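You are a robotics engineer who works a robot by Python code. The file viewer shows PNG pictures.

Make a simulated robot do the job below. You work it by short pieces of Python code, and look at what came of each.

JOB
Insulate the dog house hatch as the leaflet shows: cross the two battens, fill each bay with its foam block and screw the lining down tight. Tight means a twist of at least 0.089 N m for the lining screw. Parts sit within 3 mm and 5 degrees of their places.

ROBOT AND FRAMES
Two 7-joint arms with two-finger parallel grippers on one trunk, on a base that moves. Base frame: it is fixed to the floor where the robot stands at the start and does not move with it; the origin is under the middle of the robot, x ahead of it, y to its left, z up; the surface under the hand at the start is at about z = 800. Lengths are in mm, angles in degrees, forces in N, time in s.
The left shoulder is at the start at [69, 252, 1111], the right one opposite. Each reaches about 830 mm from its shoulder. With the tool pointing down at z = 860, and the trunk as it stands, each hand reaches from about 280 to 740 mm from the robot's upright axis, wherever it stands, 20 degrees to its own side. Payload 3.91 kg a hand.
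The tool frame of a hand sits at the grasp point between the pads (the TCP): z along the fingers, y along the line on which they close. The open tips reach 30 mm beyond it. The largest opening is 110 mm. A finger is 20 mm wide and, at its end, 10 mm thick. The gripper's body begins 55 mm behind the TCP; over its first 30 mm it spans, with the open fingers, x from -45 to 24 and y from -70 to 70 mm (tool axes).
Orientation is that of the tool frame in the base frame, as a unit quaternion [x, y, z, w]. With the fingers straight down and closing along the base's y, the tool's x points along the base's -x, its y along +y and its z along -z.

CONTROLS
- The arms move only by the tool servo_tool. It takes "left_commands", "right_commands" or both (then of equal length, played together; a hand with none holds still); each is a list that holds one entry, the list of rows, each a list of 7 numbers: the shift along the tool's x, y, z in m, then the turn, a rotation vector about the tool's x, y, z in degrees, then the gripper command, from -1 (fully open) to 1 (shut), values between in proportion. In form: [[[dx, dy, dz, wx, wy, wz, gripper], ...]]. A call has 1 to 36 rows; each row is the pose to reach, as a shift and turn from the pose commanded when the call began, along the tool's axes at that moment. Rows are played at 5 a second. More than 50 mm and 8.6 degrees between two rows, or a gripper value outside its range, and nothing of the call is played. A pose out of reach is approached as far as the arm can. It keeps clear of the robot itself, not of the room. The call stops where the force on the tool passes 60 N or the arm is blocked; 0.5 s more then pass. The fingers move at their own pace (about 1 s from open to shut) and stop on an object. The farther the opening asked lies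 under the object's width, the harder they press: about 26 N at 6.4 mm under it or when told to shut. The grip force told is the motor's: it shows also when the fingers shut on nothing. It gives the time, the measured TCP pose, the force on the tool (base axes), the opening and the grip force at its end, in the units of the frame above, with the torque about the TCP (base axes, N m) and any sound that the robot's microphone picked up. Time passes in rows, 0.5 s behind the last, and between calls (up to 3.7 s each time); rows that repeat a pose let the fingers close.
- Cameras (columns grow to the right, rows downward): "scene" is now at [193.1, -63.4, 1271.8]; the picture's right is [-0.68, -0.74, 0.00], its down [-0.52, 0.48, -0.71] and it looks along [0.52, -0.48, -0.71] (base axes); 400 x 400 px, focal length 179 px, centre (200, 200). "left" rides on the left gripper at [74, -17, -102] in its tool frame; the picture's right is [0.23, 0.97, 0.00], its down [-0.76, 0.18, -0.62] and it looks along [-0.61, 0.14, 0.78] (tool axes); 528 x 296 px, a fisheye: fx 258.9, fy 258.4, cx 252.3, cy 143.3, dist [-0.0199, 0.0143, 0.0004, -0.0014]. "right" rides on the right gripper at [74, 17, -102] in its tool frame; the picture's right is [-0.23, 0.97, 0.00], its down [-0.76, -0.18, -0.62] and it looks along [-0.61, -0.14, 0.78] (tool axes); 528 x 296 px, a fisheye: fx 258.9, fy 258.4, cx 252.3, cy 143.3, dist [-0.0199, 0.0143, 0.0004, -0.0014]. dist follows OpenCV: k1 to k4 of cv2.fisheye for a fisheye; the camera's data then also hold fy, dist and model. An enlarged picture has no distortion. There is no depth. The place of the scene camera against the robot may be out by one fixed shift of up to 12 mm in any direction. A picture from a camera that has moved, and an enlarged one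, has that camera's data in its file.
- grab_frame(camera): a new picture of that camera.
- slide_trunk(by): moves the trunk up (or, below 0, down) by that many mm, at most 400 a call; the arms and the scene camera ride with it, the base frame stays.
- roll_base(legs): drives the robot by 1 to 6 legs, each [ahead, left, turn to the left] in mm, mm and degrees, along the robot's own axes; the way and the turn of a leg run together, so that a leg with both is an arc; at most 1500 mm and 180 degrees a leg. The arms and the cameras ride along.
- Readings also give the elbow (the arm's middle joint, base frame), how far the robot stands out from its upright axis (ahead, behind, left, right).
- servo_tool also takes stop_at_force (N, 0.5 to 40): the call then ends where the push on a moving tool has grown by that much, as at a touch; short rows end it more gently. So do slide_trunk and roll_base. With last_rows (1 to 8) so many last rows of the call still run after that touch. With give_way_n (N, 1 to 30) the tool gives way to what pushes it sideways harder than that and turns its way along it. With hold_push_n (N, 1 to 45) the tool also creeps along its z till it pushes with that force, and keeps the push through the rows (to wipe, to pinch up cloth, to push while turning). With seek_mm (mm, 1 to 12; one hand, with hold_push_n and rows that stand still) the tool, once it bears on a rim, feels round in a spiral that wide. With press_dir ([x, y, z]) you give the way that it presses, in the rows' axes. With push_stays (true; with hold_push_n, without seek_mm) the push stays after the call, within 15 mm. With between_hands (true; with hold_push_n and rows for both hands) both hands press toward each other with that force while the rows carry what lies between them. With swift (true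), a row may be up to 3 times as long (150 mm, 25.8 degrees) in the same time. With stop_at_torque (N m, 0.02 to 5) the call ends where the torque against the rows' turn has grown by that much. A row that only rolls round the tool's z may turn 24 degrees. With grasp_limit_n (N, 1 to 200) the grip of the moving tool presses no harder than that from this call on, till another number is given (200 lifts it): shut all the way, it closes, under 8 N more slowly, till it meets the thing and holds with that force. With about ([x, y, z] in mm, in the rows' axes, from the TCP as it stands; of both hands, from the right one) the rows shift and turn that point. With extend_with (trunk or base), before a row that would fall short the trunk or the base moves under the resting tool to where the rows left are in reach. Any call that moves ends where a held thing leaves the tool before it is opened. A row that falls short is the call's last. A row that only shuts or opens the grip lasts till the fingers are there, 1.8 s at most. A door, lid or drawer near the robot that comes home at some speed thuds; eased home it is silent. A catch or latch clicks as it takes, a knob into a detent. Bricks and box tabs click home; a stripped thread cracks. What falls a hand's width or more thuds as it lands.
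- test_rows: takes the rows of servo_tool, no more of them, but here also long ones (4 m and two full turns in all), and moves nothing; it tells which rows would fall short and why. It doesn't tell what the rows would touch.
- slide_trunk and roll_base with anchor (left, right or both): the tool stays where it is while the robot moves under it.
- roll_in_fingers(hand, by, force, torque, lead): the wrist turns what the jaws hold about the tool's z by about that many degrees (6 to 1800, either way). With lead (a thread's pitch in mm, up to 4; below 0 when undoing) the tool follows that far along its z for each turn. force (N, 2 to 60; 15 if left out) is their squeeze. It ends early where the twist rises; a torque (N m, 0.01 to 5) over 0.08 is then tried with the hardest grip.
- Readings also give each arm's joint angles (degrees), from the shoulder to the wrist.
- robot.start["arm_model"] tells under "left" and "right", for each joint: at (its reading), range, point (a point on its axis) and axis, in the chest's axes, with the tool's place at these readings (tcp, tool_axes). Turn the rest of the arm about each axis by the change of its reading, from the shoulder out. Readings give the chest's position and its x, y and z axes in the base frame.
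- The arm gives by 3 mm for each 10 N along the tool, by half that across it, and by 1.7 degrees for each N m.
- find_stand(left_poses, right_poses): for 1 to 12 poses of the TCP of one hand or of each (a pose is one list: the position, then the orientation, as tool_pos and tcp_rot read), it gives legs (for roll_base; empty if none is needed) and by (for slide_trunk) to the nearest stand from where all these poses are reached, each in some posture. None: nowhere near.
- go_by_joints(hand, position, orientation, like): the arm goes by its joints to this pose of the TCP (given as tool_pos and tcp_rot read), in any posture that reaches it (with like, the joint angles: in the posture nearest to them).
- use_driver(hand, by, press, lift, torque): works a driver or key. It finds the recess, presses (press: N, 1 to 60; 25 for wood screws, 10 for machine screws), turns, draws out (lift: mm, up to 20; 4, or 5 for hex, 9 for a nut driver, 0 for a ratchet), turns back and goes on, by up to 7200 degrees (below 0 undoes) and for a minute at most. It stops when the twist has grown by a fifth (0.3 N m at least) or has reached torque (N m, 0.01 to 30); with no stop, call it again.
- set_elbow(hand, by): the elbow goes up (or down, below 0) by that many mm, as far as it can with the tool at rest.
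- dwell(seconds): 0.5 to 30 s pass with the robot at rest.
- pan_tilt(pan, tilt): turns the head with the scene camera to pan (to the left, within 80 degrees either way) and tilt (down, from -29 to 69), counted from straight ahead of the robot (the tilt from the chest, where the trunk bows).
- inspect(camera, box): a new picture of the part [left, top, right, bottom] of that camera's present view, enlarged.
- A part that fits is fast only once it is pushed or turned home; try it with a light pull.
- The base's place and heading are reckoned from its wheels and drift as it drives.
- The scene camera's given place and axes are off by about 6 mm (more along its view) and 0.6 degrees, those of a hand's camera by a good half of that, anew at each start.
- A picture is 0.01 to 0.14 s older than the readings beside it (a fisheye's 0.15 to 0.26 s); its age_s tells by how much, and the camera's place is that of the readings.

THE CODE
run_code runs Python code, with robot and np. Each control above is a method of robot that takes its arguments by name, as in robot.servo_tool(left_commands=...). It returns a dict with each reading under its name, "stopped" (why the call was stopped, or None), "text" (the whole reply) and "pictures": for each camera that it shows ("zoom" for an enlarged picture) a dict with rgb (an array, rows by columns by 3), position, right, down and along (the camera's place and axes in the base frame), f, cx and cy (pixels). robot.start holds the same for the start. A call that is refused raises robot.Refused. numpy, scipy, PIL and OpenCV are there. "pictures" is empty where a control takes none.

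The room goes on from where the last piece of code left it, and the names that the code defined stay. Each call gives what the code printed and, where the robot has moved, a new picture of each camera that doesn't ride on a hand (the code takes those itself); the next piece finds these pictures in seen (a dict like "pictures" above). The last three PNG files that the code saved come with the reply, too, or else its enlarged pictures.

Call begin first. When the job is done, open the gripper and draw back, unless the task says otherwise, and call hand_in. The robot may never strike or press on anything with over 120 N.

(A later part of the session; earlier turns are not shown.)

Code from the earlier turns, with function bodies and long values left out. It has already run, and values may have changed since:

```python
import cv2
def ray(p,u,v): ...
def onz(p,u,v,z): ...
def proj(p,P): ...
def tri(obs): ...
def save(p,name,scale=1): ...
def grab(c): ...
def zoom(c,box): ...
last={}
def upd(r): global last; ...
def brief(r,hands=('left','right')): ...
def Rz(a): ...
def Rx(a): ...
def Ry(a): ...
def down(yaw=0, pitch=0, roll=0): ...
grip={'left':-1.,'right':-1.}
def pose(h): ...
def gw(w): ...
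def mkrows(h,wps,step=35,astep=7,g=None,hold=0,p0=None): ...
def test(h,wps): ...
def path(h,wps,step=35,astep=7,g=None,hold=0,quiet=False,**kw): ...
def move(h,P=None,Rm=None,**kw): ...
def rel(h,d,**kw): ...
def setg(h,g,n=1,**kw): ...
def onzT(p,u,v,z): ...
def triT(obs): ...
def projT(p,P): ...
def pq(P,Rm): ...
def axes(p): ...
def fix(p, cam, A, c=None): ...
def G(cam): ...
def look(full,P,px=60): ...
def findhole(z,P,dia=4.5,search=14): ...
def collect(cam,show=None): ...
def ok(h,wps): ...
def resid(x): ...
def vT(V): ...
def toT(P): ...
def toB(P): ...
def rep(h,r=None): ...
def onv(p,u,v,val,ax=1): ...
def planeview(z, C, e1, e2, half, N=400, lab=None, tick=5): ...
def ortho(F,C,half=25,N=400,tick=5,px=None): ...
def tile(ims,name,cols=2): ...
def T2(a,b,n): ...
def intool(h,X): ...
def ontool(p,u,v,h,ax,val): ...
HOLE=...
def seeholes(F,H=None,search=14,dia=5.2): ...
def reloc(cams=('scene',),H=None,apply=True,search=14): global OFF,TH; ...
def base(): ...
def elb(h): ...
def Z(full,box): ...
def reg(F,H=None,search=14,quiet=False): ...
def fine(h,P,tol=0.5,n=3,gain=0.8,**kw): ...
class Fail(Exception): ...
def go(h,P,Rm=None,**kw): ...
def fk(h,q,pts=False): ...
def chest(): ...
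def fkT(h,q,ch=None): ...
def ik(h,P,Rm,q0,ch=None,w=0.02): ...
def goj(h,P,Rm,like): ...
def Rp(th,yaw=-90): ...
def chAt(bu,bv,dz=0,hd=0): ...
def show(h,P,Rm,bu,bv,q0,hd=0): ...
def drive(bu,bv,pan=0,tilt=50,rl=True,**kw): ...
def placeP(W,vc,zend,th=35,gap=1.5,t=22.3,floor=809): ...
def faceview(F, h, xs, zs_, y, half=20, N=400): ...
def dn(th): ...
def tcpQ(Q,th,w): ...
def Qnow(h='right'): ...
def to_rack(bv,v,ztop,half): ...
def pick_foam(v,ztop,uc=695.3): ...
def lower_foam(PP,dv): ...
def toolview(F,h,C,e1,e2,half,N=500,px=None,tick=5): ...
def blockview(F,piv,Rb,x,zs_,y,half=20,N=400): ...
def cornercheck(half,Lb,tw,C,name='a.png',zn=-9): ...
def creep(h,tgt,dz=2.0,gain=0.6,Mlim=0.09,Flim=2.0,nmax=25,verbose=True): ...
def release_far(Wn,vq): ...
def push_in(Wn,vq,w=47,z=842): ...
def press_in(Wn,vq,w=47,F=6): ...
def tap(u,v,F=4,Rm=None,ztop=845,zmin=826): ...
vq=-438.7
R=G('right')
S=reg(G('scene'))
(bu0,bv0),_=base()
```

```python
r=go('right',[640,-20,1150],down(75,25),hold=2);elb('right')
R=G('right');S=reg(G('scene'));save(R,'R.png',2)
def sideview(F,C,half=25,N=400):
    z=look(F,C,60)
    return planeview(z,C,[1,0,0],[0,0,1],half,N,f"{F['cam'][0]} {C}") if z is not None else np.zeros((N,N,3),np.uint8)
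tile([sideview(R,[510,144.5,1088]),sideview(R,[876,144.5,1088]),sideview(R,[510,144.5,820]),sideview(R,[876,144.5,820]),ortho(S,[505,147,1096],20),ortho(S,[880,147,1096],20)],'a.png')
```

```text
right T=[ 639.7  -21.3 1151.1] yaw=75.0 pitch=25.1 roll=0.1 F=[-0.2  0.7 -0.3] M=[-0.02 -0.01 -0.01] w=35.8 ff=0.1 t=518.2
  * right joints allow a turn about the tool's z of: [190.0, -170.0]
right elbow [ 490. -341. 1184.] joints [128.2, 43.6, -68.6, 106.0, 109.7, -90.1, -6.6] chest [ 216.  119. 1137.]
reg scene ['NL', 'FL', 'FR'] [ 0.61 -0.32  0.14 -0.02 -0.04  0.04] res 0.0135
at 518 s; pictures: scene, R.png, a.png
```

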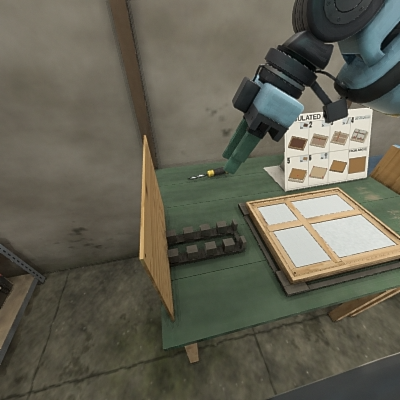

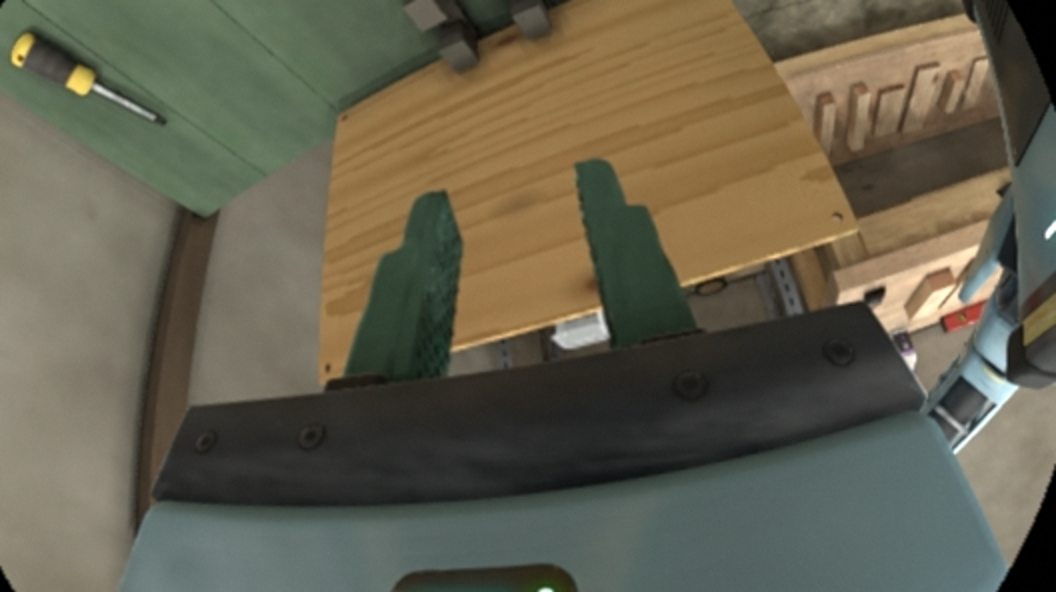

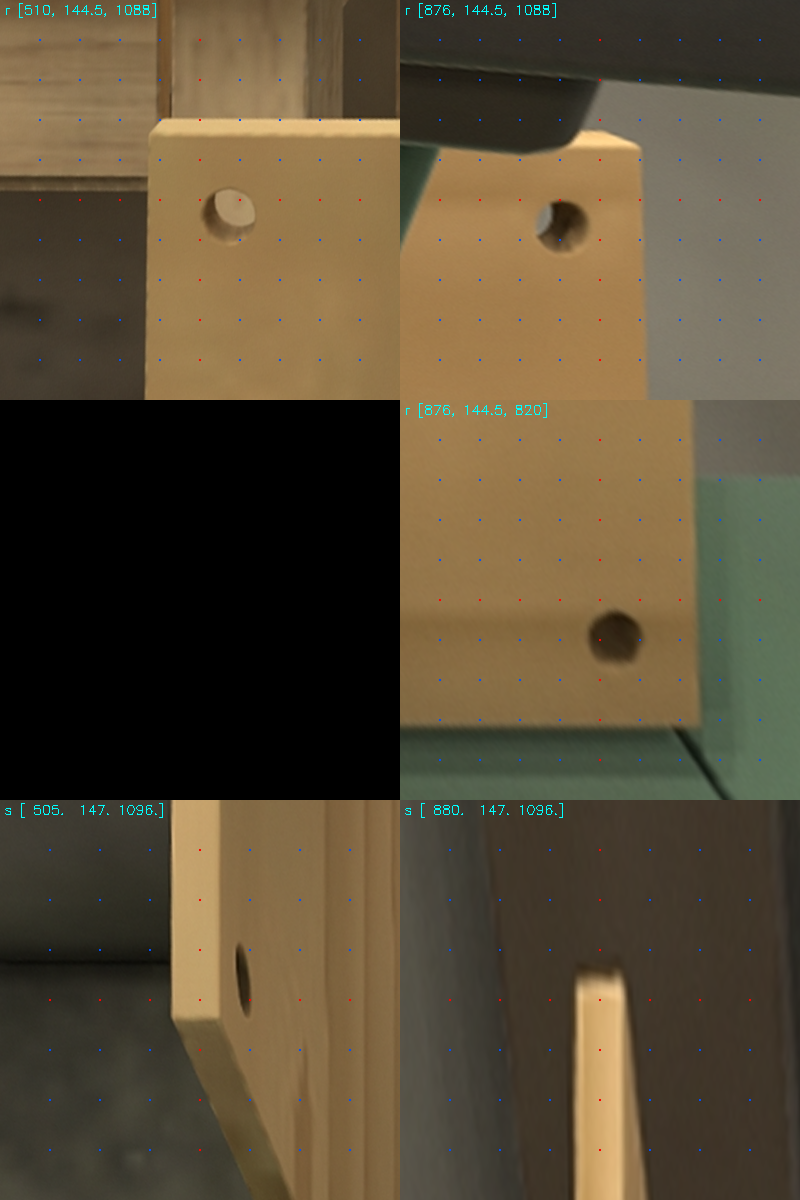

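```python
r=go('right',[660,40,1165],down(0),hold=1,quiet=True)
r=go('right',[693,147.3,1150],down(0),hold=2,step=20);elb('right')
r=go('right',[693,147.3,1090],down(0),hold=2,step=8,stop_at_force=3)
if not r['stopped']:
    fine('right',[693,147.3,1090],tol=0.8,n=2)
    r=setg('right',1.0,n=3,grasp_limit_n=200)
    Pg=pose('right')[0]
    r=rel('right',[0,0,65],step=5,hold=3,stop_at_force=12)
R=G('right');save(R,'R.png',2)
```

```text
right T=[ 692.6  149.1 1152.7] yaw=0.2 pitch=0.3 roll=-0.2 F=[ 0.  -0.3  1.4] M=[-0.    0.01  0.  ] w=35.8 ff=0.0 t=523.1
  * right joints allow a turn about the tool's z of: [110.0, -230.0]
right elbow [ 539. -109. 1263.] joints [142.3, 0.9, -88.1, 62.4, 110.8, -102.9, 64.2] chest [ 217.  118. 1134.]
right T=[ 693.7  146.  1089.3] yaw=0.3 pitch=-0.2 roll=0.1 F=[ 0.6 -0.7  0.4] M=[ 0.01 -0.03  0.01] w=35.8 ff=0.1 t=526.1
  * right joints allow a turn about the tool's z of: [110.0, -240.0]
right T=[ 693.   146.6 1090.6] yaw=0.3 pitch=-0.2 roll=0.1 F=[-0.3  0.3 -0.5] M=[-0.    0.03  0.01] w=35.8 ff=0.1 t=526.7
right T=[ 692.8  146.6 1090.2] yaw=0.1 pitch=-0.4 roll=-1.1 F=[-1.3 -2.5 -1. ] M=[-0.64  0.01 -0.06] w=4.9 ff=26.2 t=527.9
  * right joints allow a turn about the tool's z of: [110.0, -240.0]
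right T=[ 694.   147.  1153.8] yaw=0.1 pitch=-0.2 roll=0.2 F=[ 0.6  0.3 -3.1] M=[ 0.04  0.01 -0.01] w=4.8 ff=26.3 t=531.3
  * right joints allow a turn about the tool's z of: [110.0, -230.0]
at 531 s; pictures: scene, R.png
```

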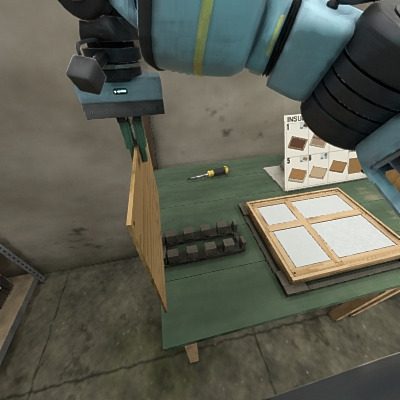

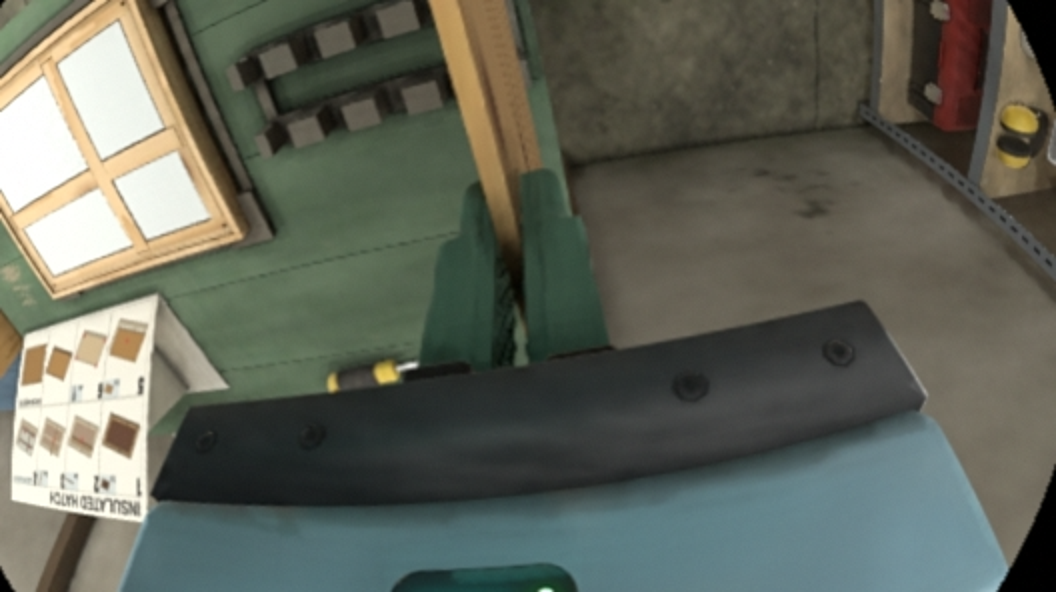

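```python
r=go('right',[680,0,1160],down(0),hold=1,step=20);elb('right')
r=go('right',[670,-30,1160],down(90),hold=1,astep=5);elb('right')
drive(-10,-200,pan=-12,tilt=38)
rep('right')
def linP(A,th,Lz=285.6,t=5):
    d,n=dn(th); return np.array(A,float)+n*t/2-Lz*d
wps=[(linP([740,-370,875],60),Rp(60,90)),(linP([795,-370,865],35),Rp(35,90)),(linP([802,-370,855],22),Rp(22,90))]
test('right',wps+[(linP([811,-370,831],8),Rp(8,90)),(linP([811,-370,831],8)+[0,0,10],Rp(50,90))])
save(G('scene'),'a.png',2)
```

```text
right T=[ 680.5    1.3 1161.5] yaw=0.1 pitch=-0.2 roll=0.2 F=[-0.2  0.2 -3. ] M=[0.01 0.01 0.01] w=4.8 ff=25.6 t=533.5
  * right joints allow a turn about the tool's z of: [120.0, -230.0]
right elbow [ 520. -246. 1254.] joints [142.3, 25.1, -86.1, 83.7, 111.3, -106.0, 62.5] chest [ 218.  118. 1133.]
right T=[ 666.9  -33.7 1157.4] yaw=89.8 pitch=-0.1 roll=-0.1 F=[-0.1 -0.5 -3.5] M=[ 0.    0.02 -0.02] w=4.8 ff=25.7 t=537.7
  * right joints allow a turn about the tool's z of: [210.0, -140.0]
right elbow [ 505. -279. 1259.] joints [142.9, 31.3, -87.3, 89.8, 112.1, -105.4, -27.6] chest [ 216.  119. 1136.]
too few
base (array([  -9.3, -200.5]), np.float64(-0.29))
right T=[ 487.5 -357.9 1158.7] yaw=89.3 pitch=-0.1 roll=-0.1 F=[ 0.2 -0.2 -3.2] M=[-0.04 -0.03 -0.01] w=4.8 ff=26.2 t=542.2
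test right every row is in reach
at 542 s; pictures: scene, a.png
```

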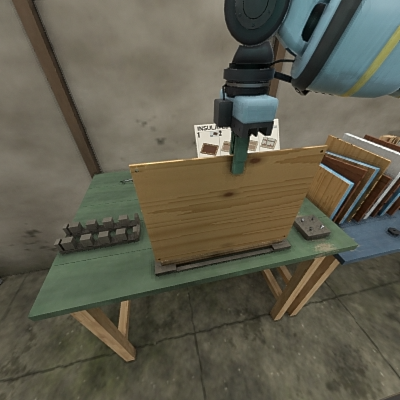

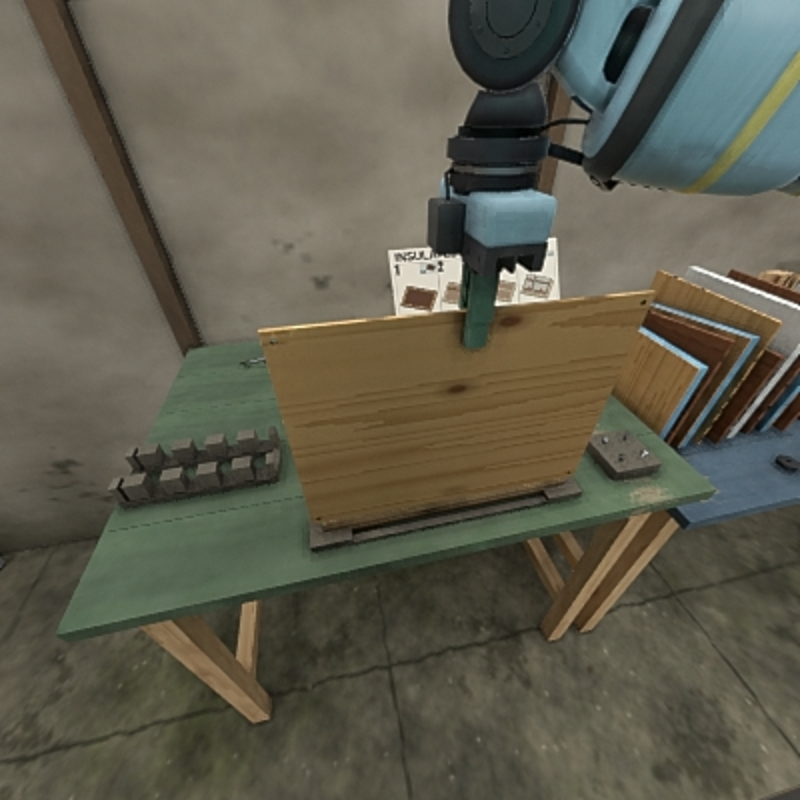

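```python
S=G('scene');P,Rm=pose('right')
ims=[]
for x_,z_ in [(-180.7,5.5),(180.7,5.5),(-180.7,266.5),(180.7,266.5)]:
    C=P+Rm@np.array([x_,2.5,z_]);ims.append(planeview(look(S,C,50),C,Rm[:,0],-Rm[:,2],20,400,f'{x_},{z_}'))
tile(ims,'a.png')
wps=[(linP([720,-370,880],60),Rp(60,90)),(linP([785,-370,875],35),Rp(35,90))]
r=path('right',wps,step=15,astep=3,hold=2);elb('right')
reloc()
save(G('scene'),'b.png',2)
```

```text
right T=[ 552.3 -369.2 1042.3] yaw=90.1 pitch=0.0 roll=-54.5 F=[ 0.7 -0.6 -3.7] M=[-0.    0.32  0.  ] w=4.8 ff=26.2 t=546.5
  * right joints allow a turn about the tool's z of: [260.0, -200.0]
right elbow [ 307. -663. 1182.] joints [133.1, 43.6, -101.3, 124.0, 43.3, -76.5, -1.3] chest [  37. -202. 1131.]
scene NL [-2.79 -3.04]; scene FL [-3.41 -3.52]; scene NR [-3.29 -2.53]; dth -0.075 shift [-3.17 -3.03]
at 547 s; pictures: scene, a.png, b.png
```

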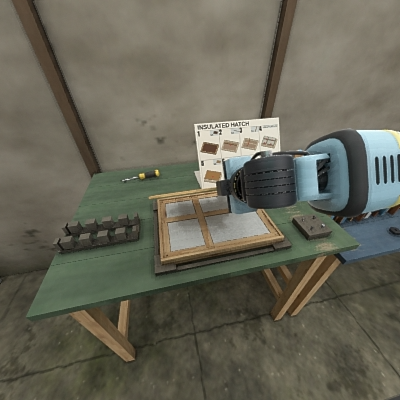

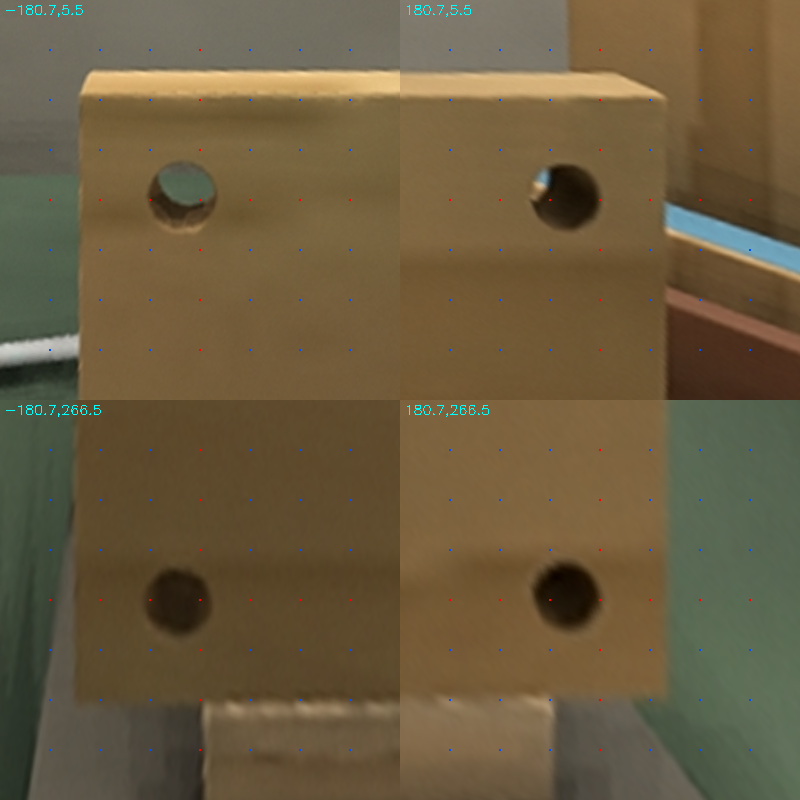

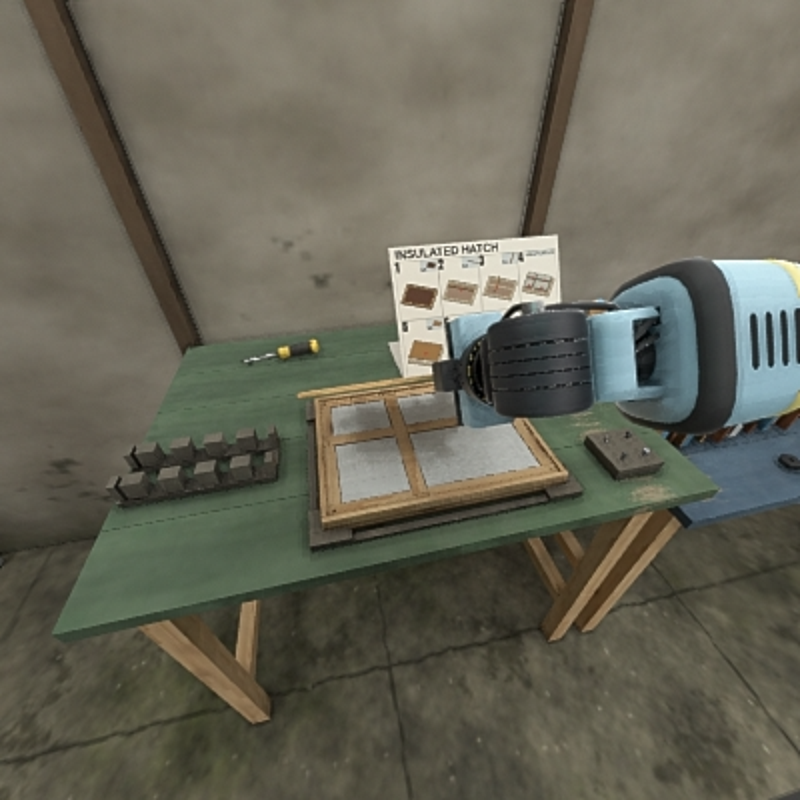

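```python
def linP(A,th,Lz=276.6,t=5):
    d,n=dn(th); return np.array(A,float)+n*t/2-Lz*d
r=path('right',[(linP([803,-372.6,850],18),Rp(18,90))],step=10,astep=2,hold=3);elb('right')
def lincheck(name='a.png'):
    S=reg(G('scene'));P,Rm=pose('right');ims=[]
    for x_,z_ in [(-193.3,276.6),(188.1,276.6),(-193.3,-4.5),(188.1,-4.5)]:
        X=P+Rm@np.array([x_,-2.5,z_]);z=look(S,X,50);im=z['rgb'].copy();uv=projT(z,[X])[0]
        im=cv2.resize(im[100:300,100:300],None,fx=2.5,fy=2.5,interpolation=cv2.INTER_CUBIC);uv=(uv-100)*2.5
        cv2.circle(im,(int(uv[0]),int(uv[1])),2,(255,0,0),-1);ims.append(im);print(X.round(1),uv.round(0),(np.diff(projT(z,[X,X+[0,1,0]]),axis=0)*2.5).round(1),(np.diff(projT(z,[X,X+[0,0,1]]),axis=0)*2.5).round(1))
    tile(ims,name);return S
S=lincheck()
```

```text
right T=[ 541.1 -374.2  934.1] yaw=90.1 pitch=-0.1 roll=-72.5 F=[-0.1  0.2 -2. ] M=[ 0.01  0.37 -0.01] w=4.8 ff=26.4 t=549.8
  * right joints allow a turn about the tool's z of: [260.0, -220.0]
right elbow [ 318. -661. 1095.] joints [115.3, 43.3, -112.9, 127.6, -1.6, -82.4, 16.5] chest [  42. -201. 1130.]
reg scene ['NL', 'NR'] [-0.13 -0.09 -0.57 -0.01  0.02 -0.01] res 0.0105
[ 805.5 -180.8  853. ] [250. 250.] [[-5.   0.7]] [[-0.7 -3.9]]
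[ 805.9 -562.2  853.9] [249. 250.] [[-4.2  0.6]] [[ 0.7 -3.8]]
[ 537.3 -180.9  937.4] [249. 250.] [[-7.7  1.3]] [[-1.1 -5.1]]
[ 537.7 -562.3  938.3] [251. 251.] [[-6.  1.]] [[ 2. -5.]]
at 550 s; pictures: scene, a.png
```

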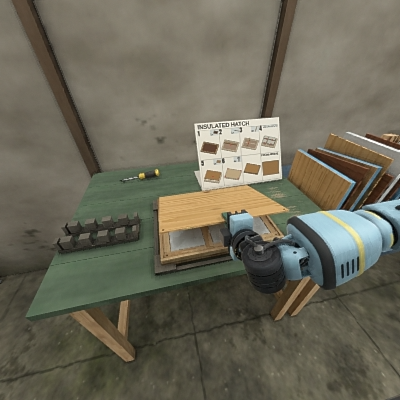

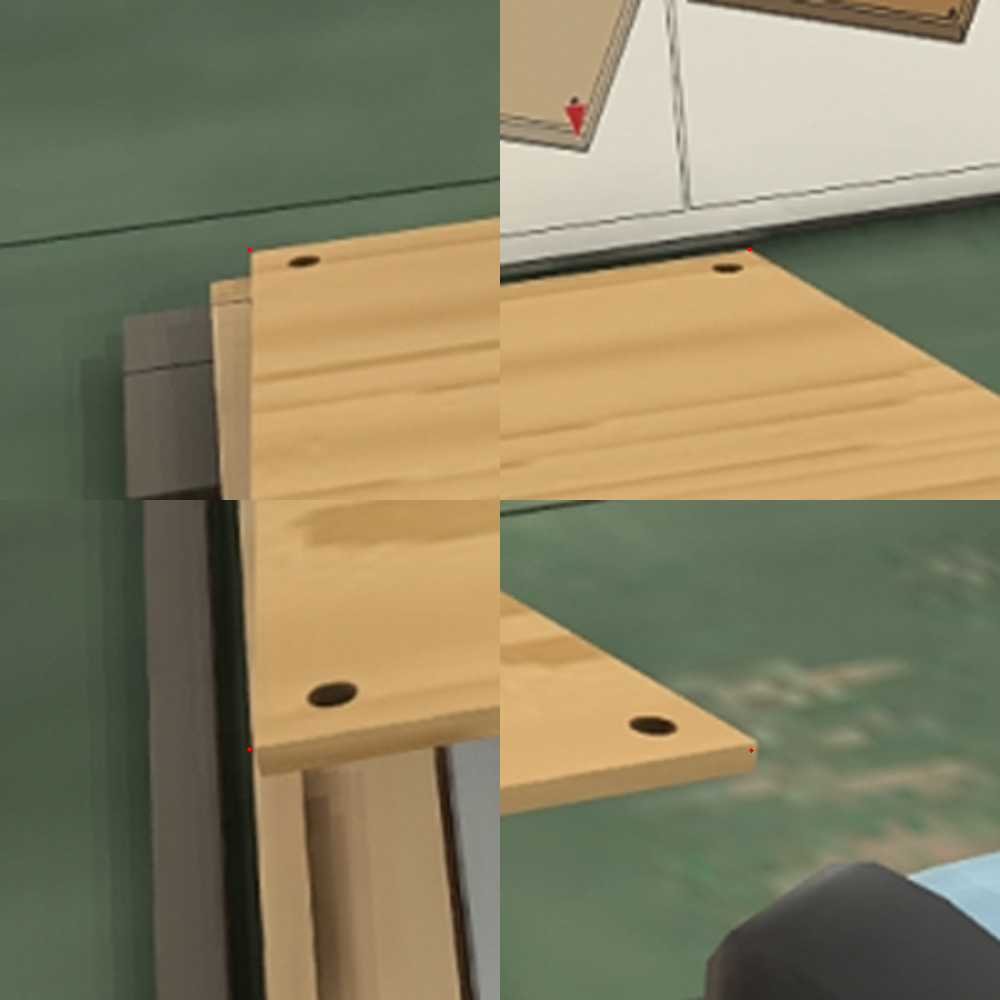

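```python
def creep2(h,tgt,dz=2.0,gain=0.4,Mlim=0.1,nmax=25):
    tgt=np.array(tgt,float); upd(robot.dwell(seconds=0.5)); M0=vT(last[h+'_moment'])
    for i in range(nmax):
        e=tgt-pose(h)[0]
        if e[2]>-0.6: return True
        d=np.r_[e[:2]*gain,max(e[2],-dz) if abs(e[1])<0.9 else 0.0]
        r=rel(h,d,step=50,hold=2,quiet=True)
        M=vT(last[h+'_moment'])-M0;F=vT(last[h+'_wrist_force'])
        print(pose(h)[0].round(1),F.round(1),M.round(2))
        if np.abs(M).max()>Mlim: return False
    return False
r=rel('right',[0,1.9,-7],step=3,hold=2)
print(creep2('right',[541,-372.3,913],Mlim=0.15));rep('right')
S=reg(G('scene'));tile([ortho(S,[800,-185,834],20),ortho(S,[800,-555,834],20)],'a.png')
```

```text
right T=[ 541.  -370.9  928.3] yaw=90.1 pitch=-0.1 roll=-72.5 F=[-0.2  0.7 -2.9] M=[-0.02  0.37 -0.01] w=4.8 ff=25.8 t=551.2
  * right joints allow a turn about the tool's z of: [260.0, -220.0]
[ 541.3 -371.8  929.1] [ 0.2 -0.2 -3.4] [0.02 0.02 0.01]
[ 540.1 -370.7  928.2] [ 0.7  0.5 -3.1] [-0.   -0.02  0.03]
[ 540.2 -371.1  928.4] [-0.4  0.2 -2.7] [ 0.03  0.02 -0.02]
[ 541.8 -372.4  927.4] [-0.3 -0.3 -3.2] [-0.02 -0.02  0.02]
[ 541.6 -373.   926.1] [-0.3 -0.1 -3.3] [-0.02 -0.02  0.  ]
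[ 541.1 -372.9  923. ] [ 0.5 -0.5 -2.4] [-0.02 -0.02  0.  ]
[ 541.2 -372.   921.1] [ 0.  -0.1 -2.7] [ 0.01 -0.05  0.01]
[ 541.6 -372.   919.8] [-0.5 -0.4 -1.9] [ 0.11 -0.15  0.07]
[ 541.7 -373.   917.5] [-0.3 -0.7 -0.8] [ 0.32 -0.43  0.02]
False
right T=[ 541.7 -373.   917.5] yaw=90.1 pitch=0.2 roll=-72.9 F=[-0.3 -0.7 -0.8] M=[ 0.31 -0.05  0.  ] w=4.8 ff=26.3 t=559.4
reg scene ['NL', 'NR'] [-0.09 -0.11 -0.54 -0.    0.04  0.01] res 0.009
at 559 s; pictures: scene, a.png
```

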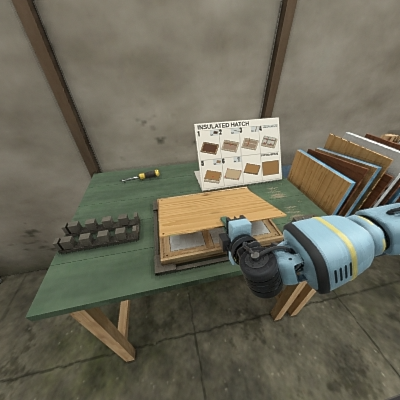

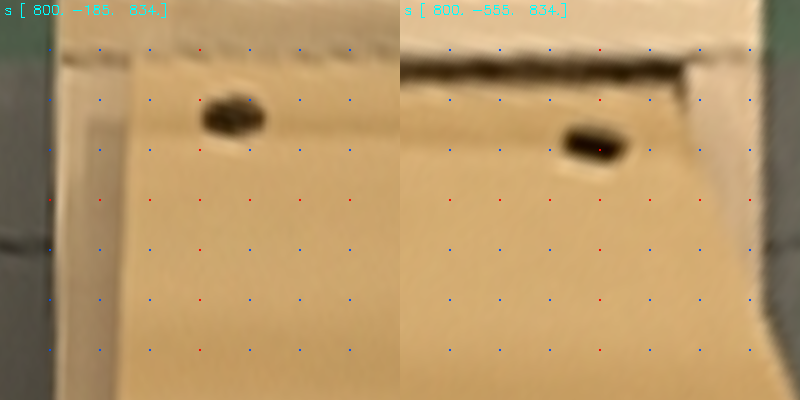

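```python
r=rel('right',[0,-1.0,4],step=3,hold=2)
print(creep2('right',[541,-373.9,912],Mlim=0.2,dz=1.6));rep('right')
S=reg(G('scene'));tile([ortho(S,[800,-185,834],20),ortho(S,[800,-555,834],20)],'a.png')
```

```text
right T=[ 541.3 -372.   920.6] yaw=90.2 pitch=-0.2 roll=-72.0 F=[-0.8  0.5 -3.8] M=[0.07 0.4  0.07] w=4.8 ff=25.7 t=560.2
  * right joints allow a turn about the tool's z of: [260.0, -220.0]
[ 541.4 -371.9  920.6] [ 0.4  1.  -3.4] [-0.02  0.02 -0.01]
[ 541.3 -371.8  920.6] [ 0.3 -0.2 -3.5] [-0.02  0.02  0.  ]
[ 541.3 -375.2  921.1] [-0.   1.4 -3.2] [0.09 0.05 0.28]
False
right T=[ 541.3 -375.2  921.1] yaw=90.2 pitch=0.3 roll=-72.4 F=[-0.   1.4 -3.2] M=[0.13 0.42 0.32] w=4.8 ff=26.2 t=563.6
reg scene ['NL', 'NR'] [-0.09 -0.07 -0.48 -0.01  0.02 -0.02] res 0.009
at 564 s; pictures: scene, a.png
```

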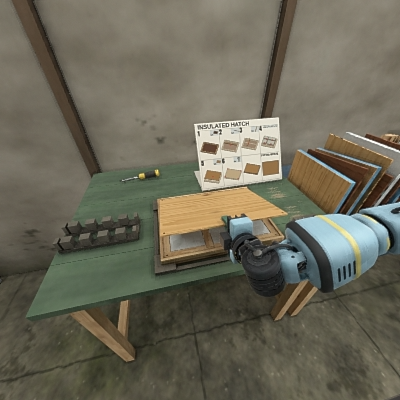

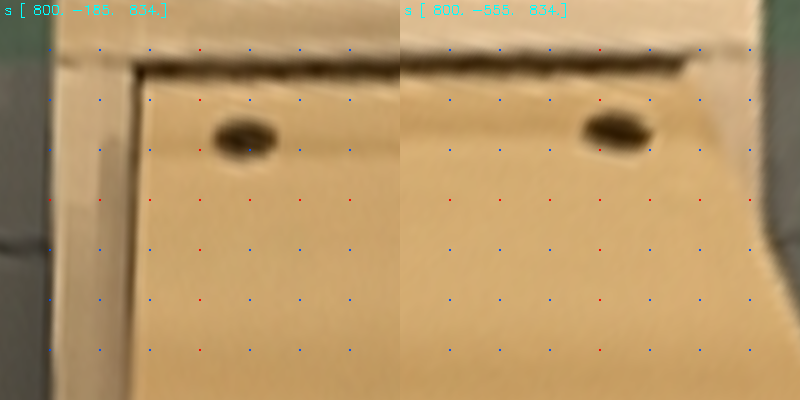

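```python
r=rel('right',[0,1.4,-2],step=1,hold=2)
print(creep2('right',[541,-373.5,912],Mlim=0.25,dz=1.6));rep('right')
S=reg(G('scene'));tile([ortho(S,[800,-185,834],20),ortho(S,[800,-555,834],20)],'a.png')
```

```text
right T=[ 542.1 -374.8  919.4] yaw=90.0 pitch=0.2 roll=-72.6 F=[ 0.2  0.8 -3.1] M=[0.06 0.32 0.21] w=4.8 ff=26.1 t=564.7
  * right joints allow a turn about the tool's z of: [260.0, -220.0]
[ 540.3 -373.5  919. ] [ 1.   1.3 -2.7] [ 0.03  0.06 -0.1 ]
[ 540.3 -373.3  916.2] [ 0.2  0.2 -3.7] [-0.01  0.03 -0.04]
[ 541.2 -374.5  916.2] [-1.7  1.9 -2.2] [-0.03 -0.02  0.02]
[ 541.1 -374.6  916.3] [-1.2  1.8 -2.5] [-0.06 -0.02  0.  ]
[ 541.3 -374.2  915.1] [-0.2  0.8 -3.2] [-0.05 -0.04 -0.09]
[ 540.1 -373.6  915. ] [ 0.   1.3 -1.8] [-0.08 -0.17 -0.07]
[ 541.3 -373.   913.1] [-0.5 -0.3 -1.4] [-0.02 -0.37 -0.17]
False
right T=[ 541.3 -373.   913.1] yaw=90.0 pitch=-0.2 roll=-73.1 F=[-0.5 -0.3 -1.4] M=[ 0.   -0.06  0.06] w=4.8 ff=26.1 t=570.1
reg scene ['NL', 'NR'] [-0.12 -0.11 -0.6  -0.01  0.03 -0.01] res 0.0105
at 570 s; pictures: scene, a.png
```

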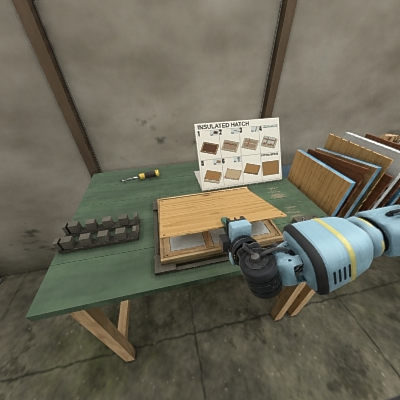

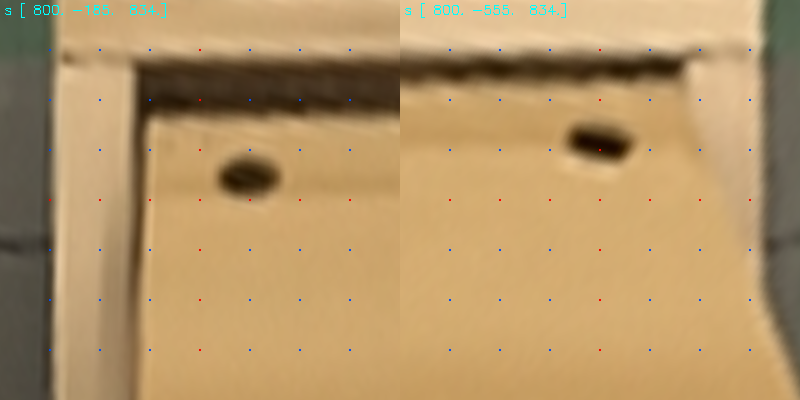

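```python
P,Rm=pose('right'); A=P+Rm@np.array([0,2.5,276.6]);print(A)
A0=np.array([A[0]+2,-372.0,A[2]+1.0])
r=path('right',[(linP(A0,t_),Rz(-0.15)@Rp(t_,90)) for t_ in (15,12,9,8)],step=6,astep=1.5,hold=2,stop_at_force=6)
r=rel('right',[7,0,0],step=0.8,hold=1,stop_at_force=4)
S=reg(G('scene'));P=pose('right')[0]
tile([ortho(S,[800,-185,835],20),ortho(S,[800,-555,835],20),ortho(S,[540,-185,P[2]+3],20),ortho(S,[540,-555,P[2]+3],20)],'a.png')
```

```text
[ 805.24 -373.41  830.43]
right T=[ 533.6 -371.3  871.4] yaw=89.8 pitch=0.2 roll=-81.7 F=[ 1.7  0.2 -0.5] M=[-0.18 -0.53  0.01] w=4.8 ff=25.9 t=573.2
  * right joints allow a turn about the tool's z of: [250.0, -220.0]
right T=[ 535.  -372.7  870. ] yaw=89.9 pitch=0.3 roll=-81.4 F=[ 0.3 -1.2  0.4] M=[-0.19 -0.45 -0.03] w=4.8 ff=25.4 t=574.6 STOP=stopped in row 5 (right hand): the force on the tool changed by as much as was asked; the commanded pose now lies on the row's line, as far along as the tool got
  * right joints allow a turn about the tool's z of: [250.0, -220.0] | stopped in row 5 (right hand): the force on the tool changed by as much as was asked; the commanded pose now lies on the row's line, as far along as the tool got
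reg scene ['NL', 'FL', 'FR', 'NR'] [-1.25 -9.22  2.01 -0.97  0.11 -0.04] res 0.5175
at 575 s; pictures: scene, a.png
```

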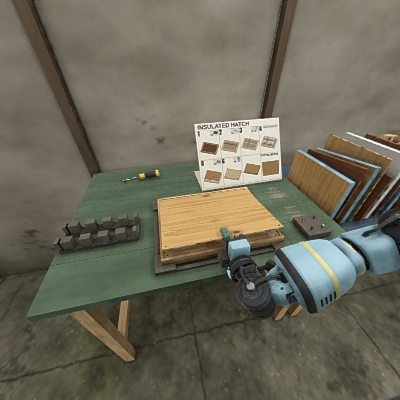

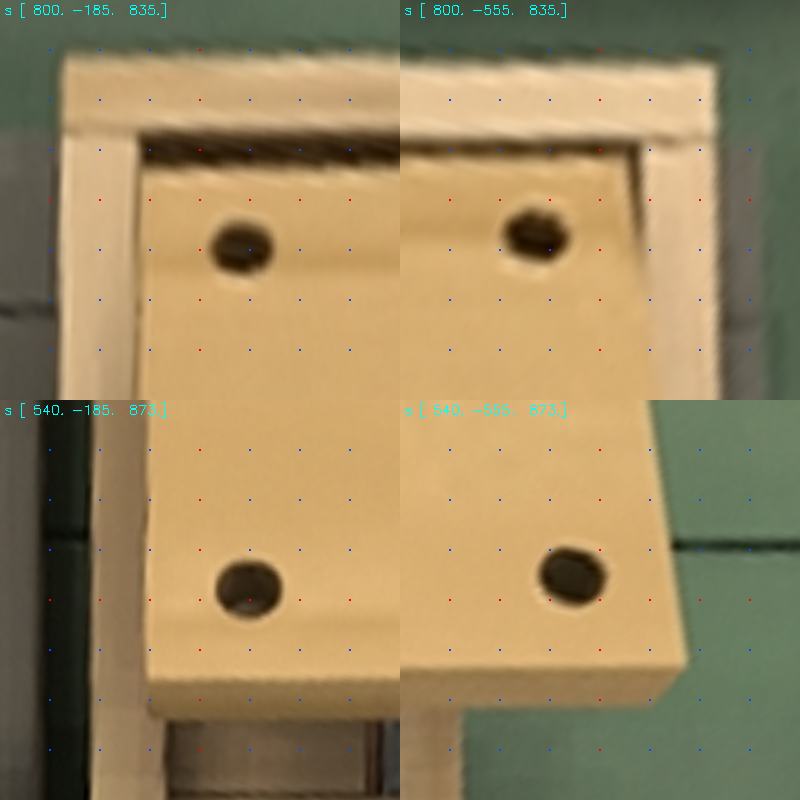

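```python
P0,R0=pose('right');Q0=Qnow();print(Q0)
n0=R0[:,1]*np.sign(R0[2,1])
rows=[]
for w in (13,21,29,37,45,53,60,60):
    rows.append([float(v) for v in list(R0.T@(n0*(w-5)/2)/1000)+[0,0,0,gw(w)]])
grip['right']=gw(60)
r=upd(robot.servo_tool(right_commands=[rows]));rep('right',r);print(Qnow())
Cc=np.array([531.5,-372,868.])
wps=[]
for t_,zc in ((20,868),(32,868),(44,870),(55,873)):
    d,n=dn(t_);wps.append((tcpQ(np.array([531.5,-372,zc])+35*d,t_,60),Rp(t_,90)))
if ok('right',wps):
    r=path('right',wps,step=6,astep=2.5,hold=1);print(Qnow())
S=G('scene');R=G('right');tile([look(S,[670,-370,840],150),R],'a.png')
```

```text
[ 564.33 -372.68  863.16]
right T=[ 538.5 -373.8  897.3] yaw=90.1 pitch=-0.1 roll=-81.3 F=[ 0.5  0.4 -2.1] M=[-0.04 -0.01  0.  ] w=60.2 ff=0.8 t=576.3
  * right joints allow a turn about the tool's z of: [250.0, -220.0]
[ 563.54 -373.84  862.99]
right T=[ 557.1 -370.8  887.5] yaw=89.7 pitch=0.3 roll=-35.1 F=[-1.8  0.9 -1. ] M=[ 0.04 -0.05  0.01] w=60.2 ff=1.0 t=580.7
  * right joints allow a turn about the tool's z of: [260.0, -190.0]
[ 549.77 -370.55  845.65]
at 581 s; pictures: scene, a.png
```

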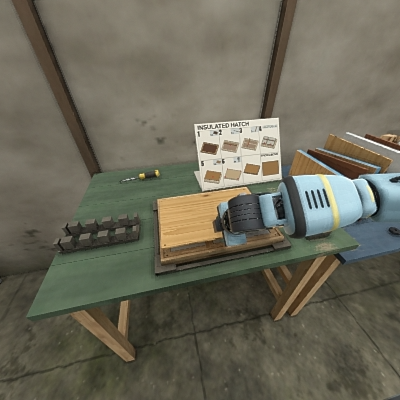

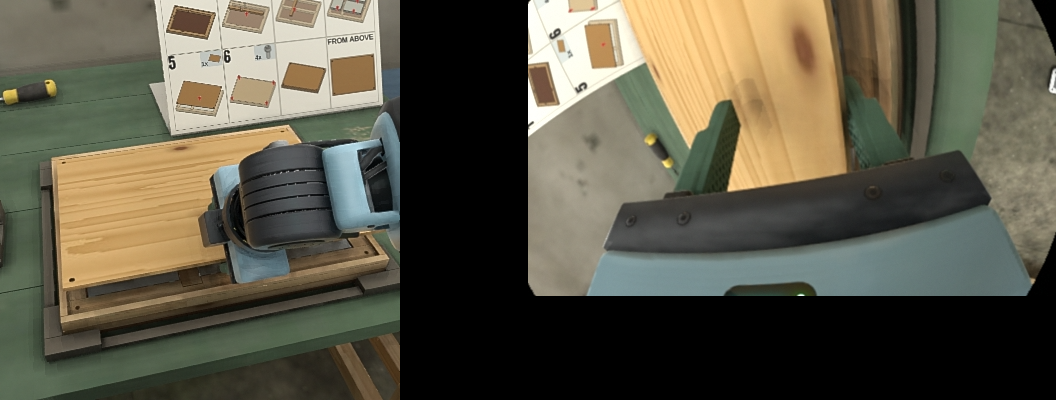

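```python
r=path('right',[(tcpQ([521,-371,844],55,60),None)],step=1.5,hold=2,stop_at_force=6);print(Qnow())
S=G('scene');R=G('right')
tile([ortho(S,[800,-185,835],20),ortho(S,[800,-555,835],20),ortho(S,[540,-185,835],20),ortho(S,[540,-555,835],20)],'a.png');save(R,'R.png',2)
```

```text
right T=[ 530.7 -370.3  886.4] yaw=89.8 pitch=0.5 roll=-35.0 F=[-0.2 -0.2 -0.5] M=[ 0.01 -0.01  0.  ] w=59.8 ff=0.1 t=585.9
  * right joints allow a turn about the tool's z of: [260.0, -190.0]
[ 523.39 -369.89  844.68]
at 586 s; pictures: scene, a.png, R.png
```

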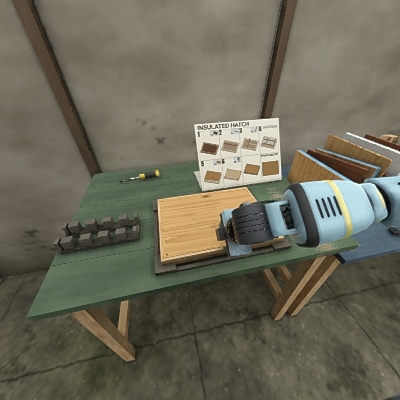

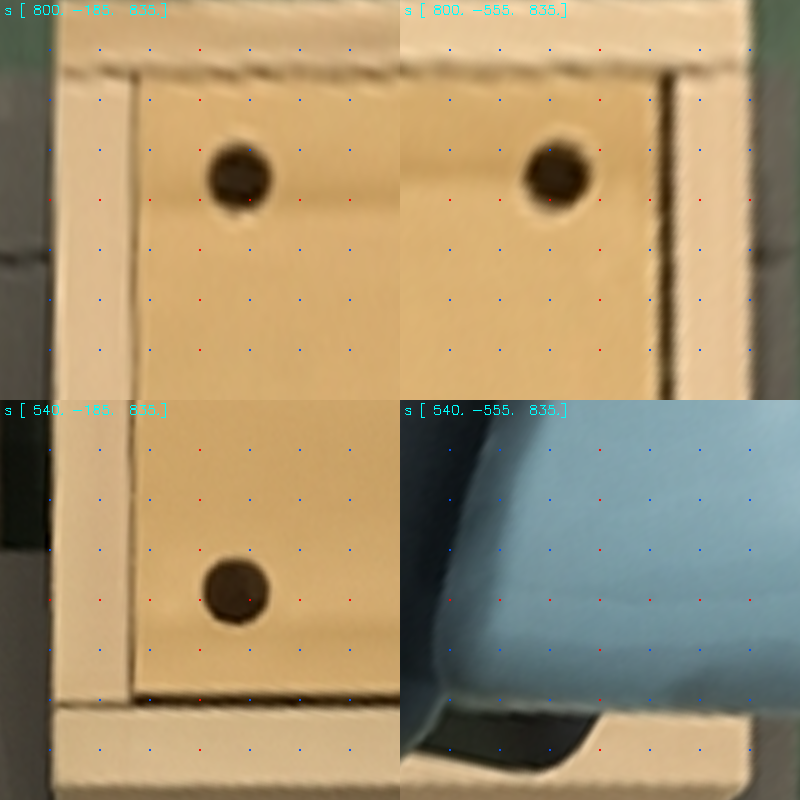

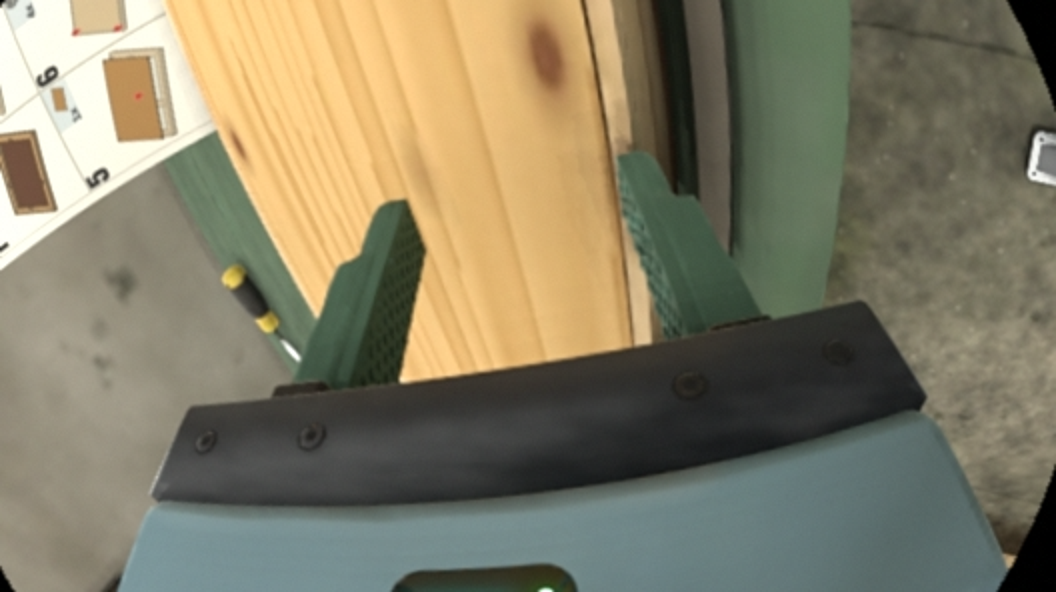

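```python
r=rel('right',[-10,0,60],hold=1,quiet=True)
r=go('right',[500,-400,1020],down(90),quiet=True)
r=go('right',[430,-480,1020],down(0),quiet=True,g=gw(30))
HOLE0={k:v.copy() for k,v in HOLE.items()}
HOLE={k:v+np.array([0.5,0.5,5.0]) for k,v in HOLE0.items()}
def seeholes(F,H=None,search=14,dia=6.5):
    H=HOLE if H is None else H; out=[]
    for k,P in H.items():
        z=look(F,P,60)
        if z is None: continue
        b=findhole(z,P,dia,search)
        if b is not None: out.append((k,z,b[1]))
    return out
reloc(apply=False)
drive(170,-450,pan=0,tilt=50)
r=go('right',[540,-725,960],down(0,-10),hold=2);elb('right')
S=reg(G('scene'));R=G('right');save(R,'R.png',2)
z1=look(S,[562,-708,838],50);z2=look(R,[562,-708,838],110);tile([cv2.resize(z1['rgb'],(800,800),interpolation=cv2.INTER_CUBIC),cv2.resize(z2['rgb'],(800,800),interpolation=cv2.INTER_CUBIC)],'a.png')
```

```text
scene NL [0.04 0.13]; scene FL [-0.31 -0.36]; scene FR [0.13 0.23]; scene NR [0.19 0.32]; dth 0.009 shift [0.01 0.08]
scene NL [ 0.14 -3.91]; scene FL [ 0.14 -4.51]; scene FR [-0.05 -3.98]; scene NR [-0.25 -3.55]; dth -0.069 shift [-0.01 -3.99]
base (array([ 165.6, -447.9]), np.float64(0.06))
right T=[ 539. -726.  961.] yaw=0.1 pitch=-9.7 roll=0.1 F=[-0.1  0.1 -0.2] M=[ 0.02 -0.   -0.03] w=30.0 ff=0.1 t=598.0
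  * right joints allow a turn about the tool's z of: [110.0, -230.0]
right elbow [ 401. -982. 1170.] joints [136.7, 63.1, -106.5, 126.8, 105.5, -89.9, 61.6] chest [ 216. -445. 1132.]
reg scene ['NL', 'FL', 'FR', 'NR'] [ 1.38 -0.36 -0.28 -0.04 -0.12  0.04] res 0.2025
at 598 s; pictures: scene, R.png, a.png
```

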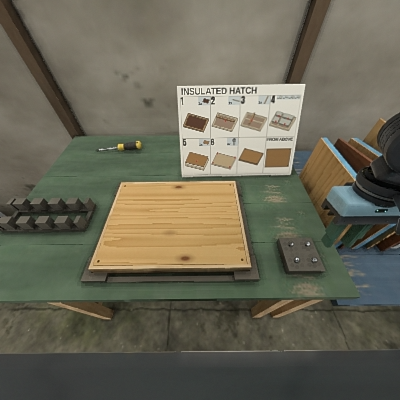

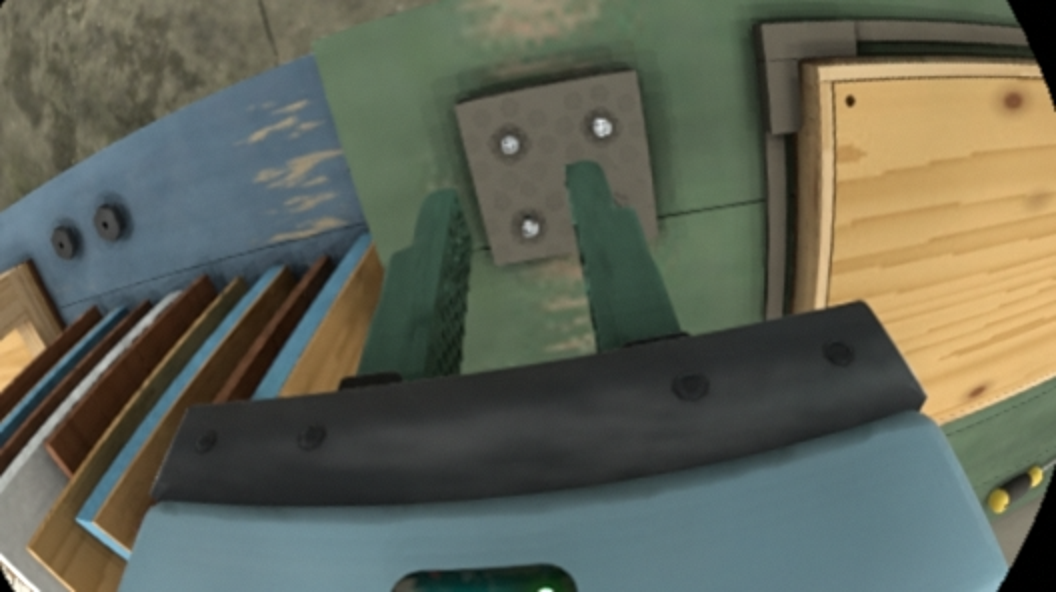

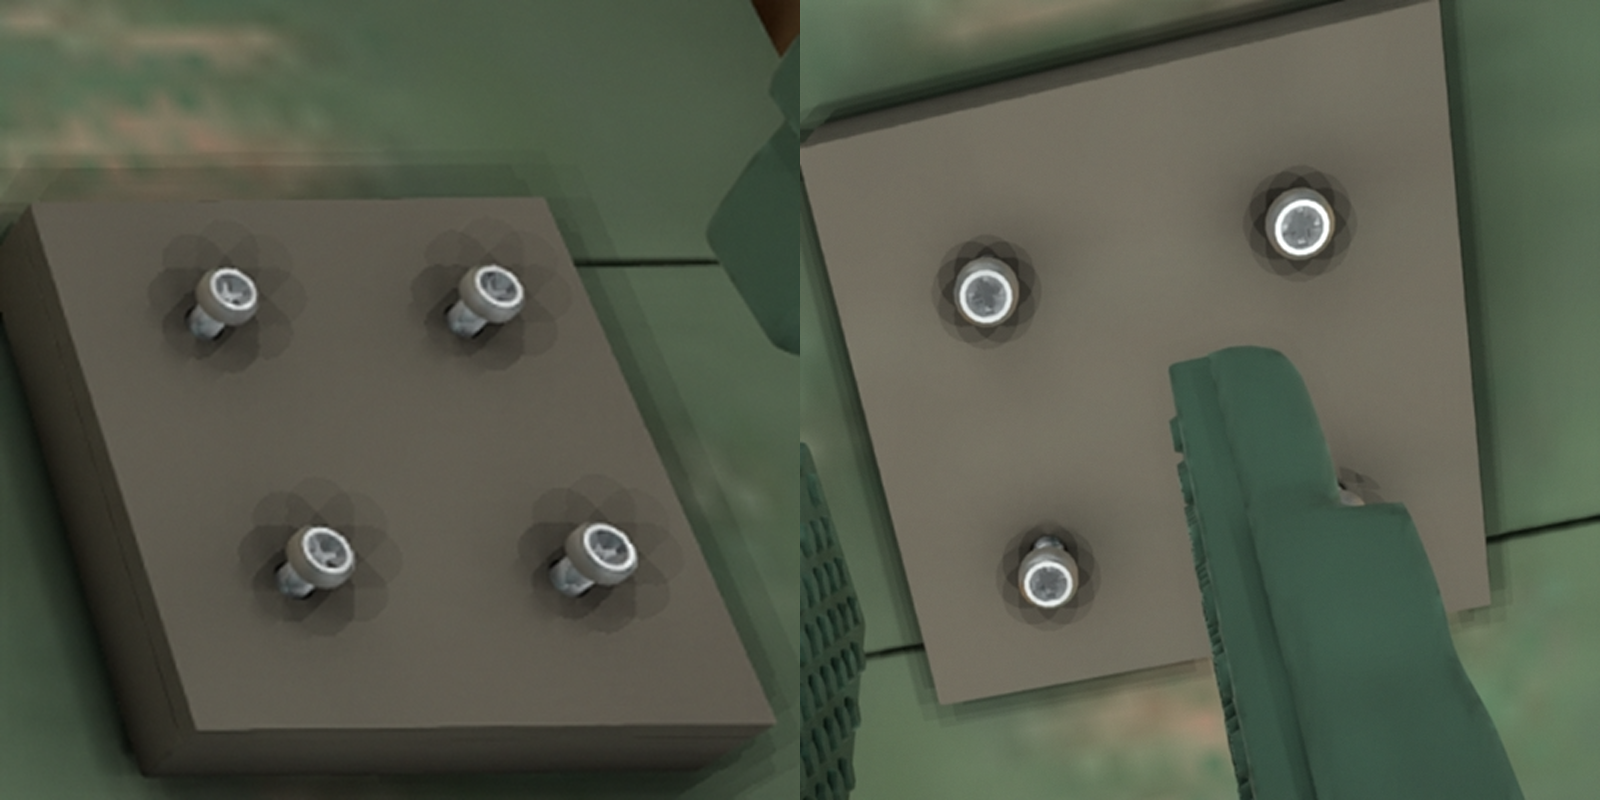

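```python
def T3(a,b,n):
    X,e=triT([(z1,a[0]/2,a[1]/2),(z2,(b[0]-800)*528/800,b[1]*528/800)]);print(n,X,e);return X
sA=T3((326,549),(1302,228),'near left');sB=T3((608,547),(985,296),'near right');sD=T3((498,286),(1048,583),'far right')
T3((196,730),(1441,-3),'blk near left');T3((546,198),(940,704),'blk far right');T3((33,205),(1490,602),'blk far left')
print('far left',onzT(z1,232/2,289/2,sA[2]))
print('head dia',np.linalg.norm(onzT(z2,(1266-800)*.66,226*.66,sA[2]-2.5)-onzT(z2,(1335-800)*.66,226*.66,sA[2]-2.5)))
print('holes in block',onzT(z1,295/2,580/2,821),onzT(z1,571/2,578/2,821),onzT(z1,205/2,322/2,821),onzT(z1,466/2,320/2,821))
```

```text
near left [ 537.6 -687.1  838.4] [0.06, 0.06]
near right [ 537.3 -730.6  838.9] [0.05, 0.05]
far right [ 580.9 -730.6  839. ] [0.29, 0.29]
blk near left [ 514.5 -664.1  825.7] [0.13, 0.13]
blk far right [ 602.9 -753.   826.9] [0.28, 0.28]
blk far left [ 603.3 -664.5  825.9] [0.13, 0.13]
far left [ 581.43 -686.95  838.4 ]
head dia 9.301225740775413
holes in block [ 539.23 -689.82  821.  ] [ 539.07 -734.16  821.  ] [ 583.69 -689.82  821.  ] [ 583.54 -734.32  821.  ]
at 598 s; pictures: none, as the robot has not moved
```

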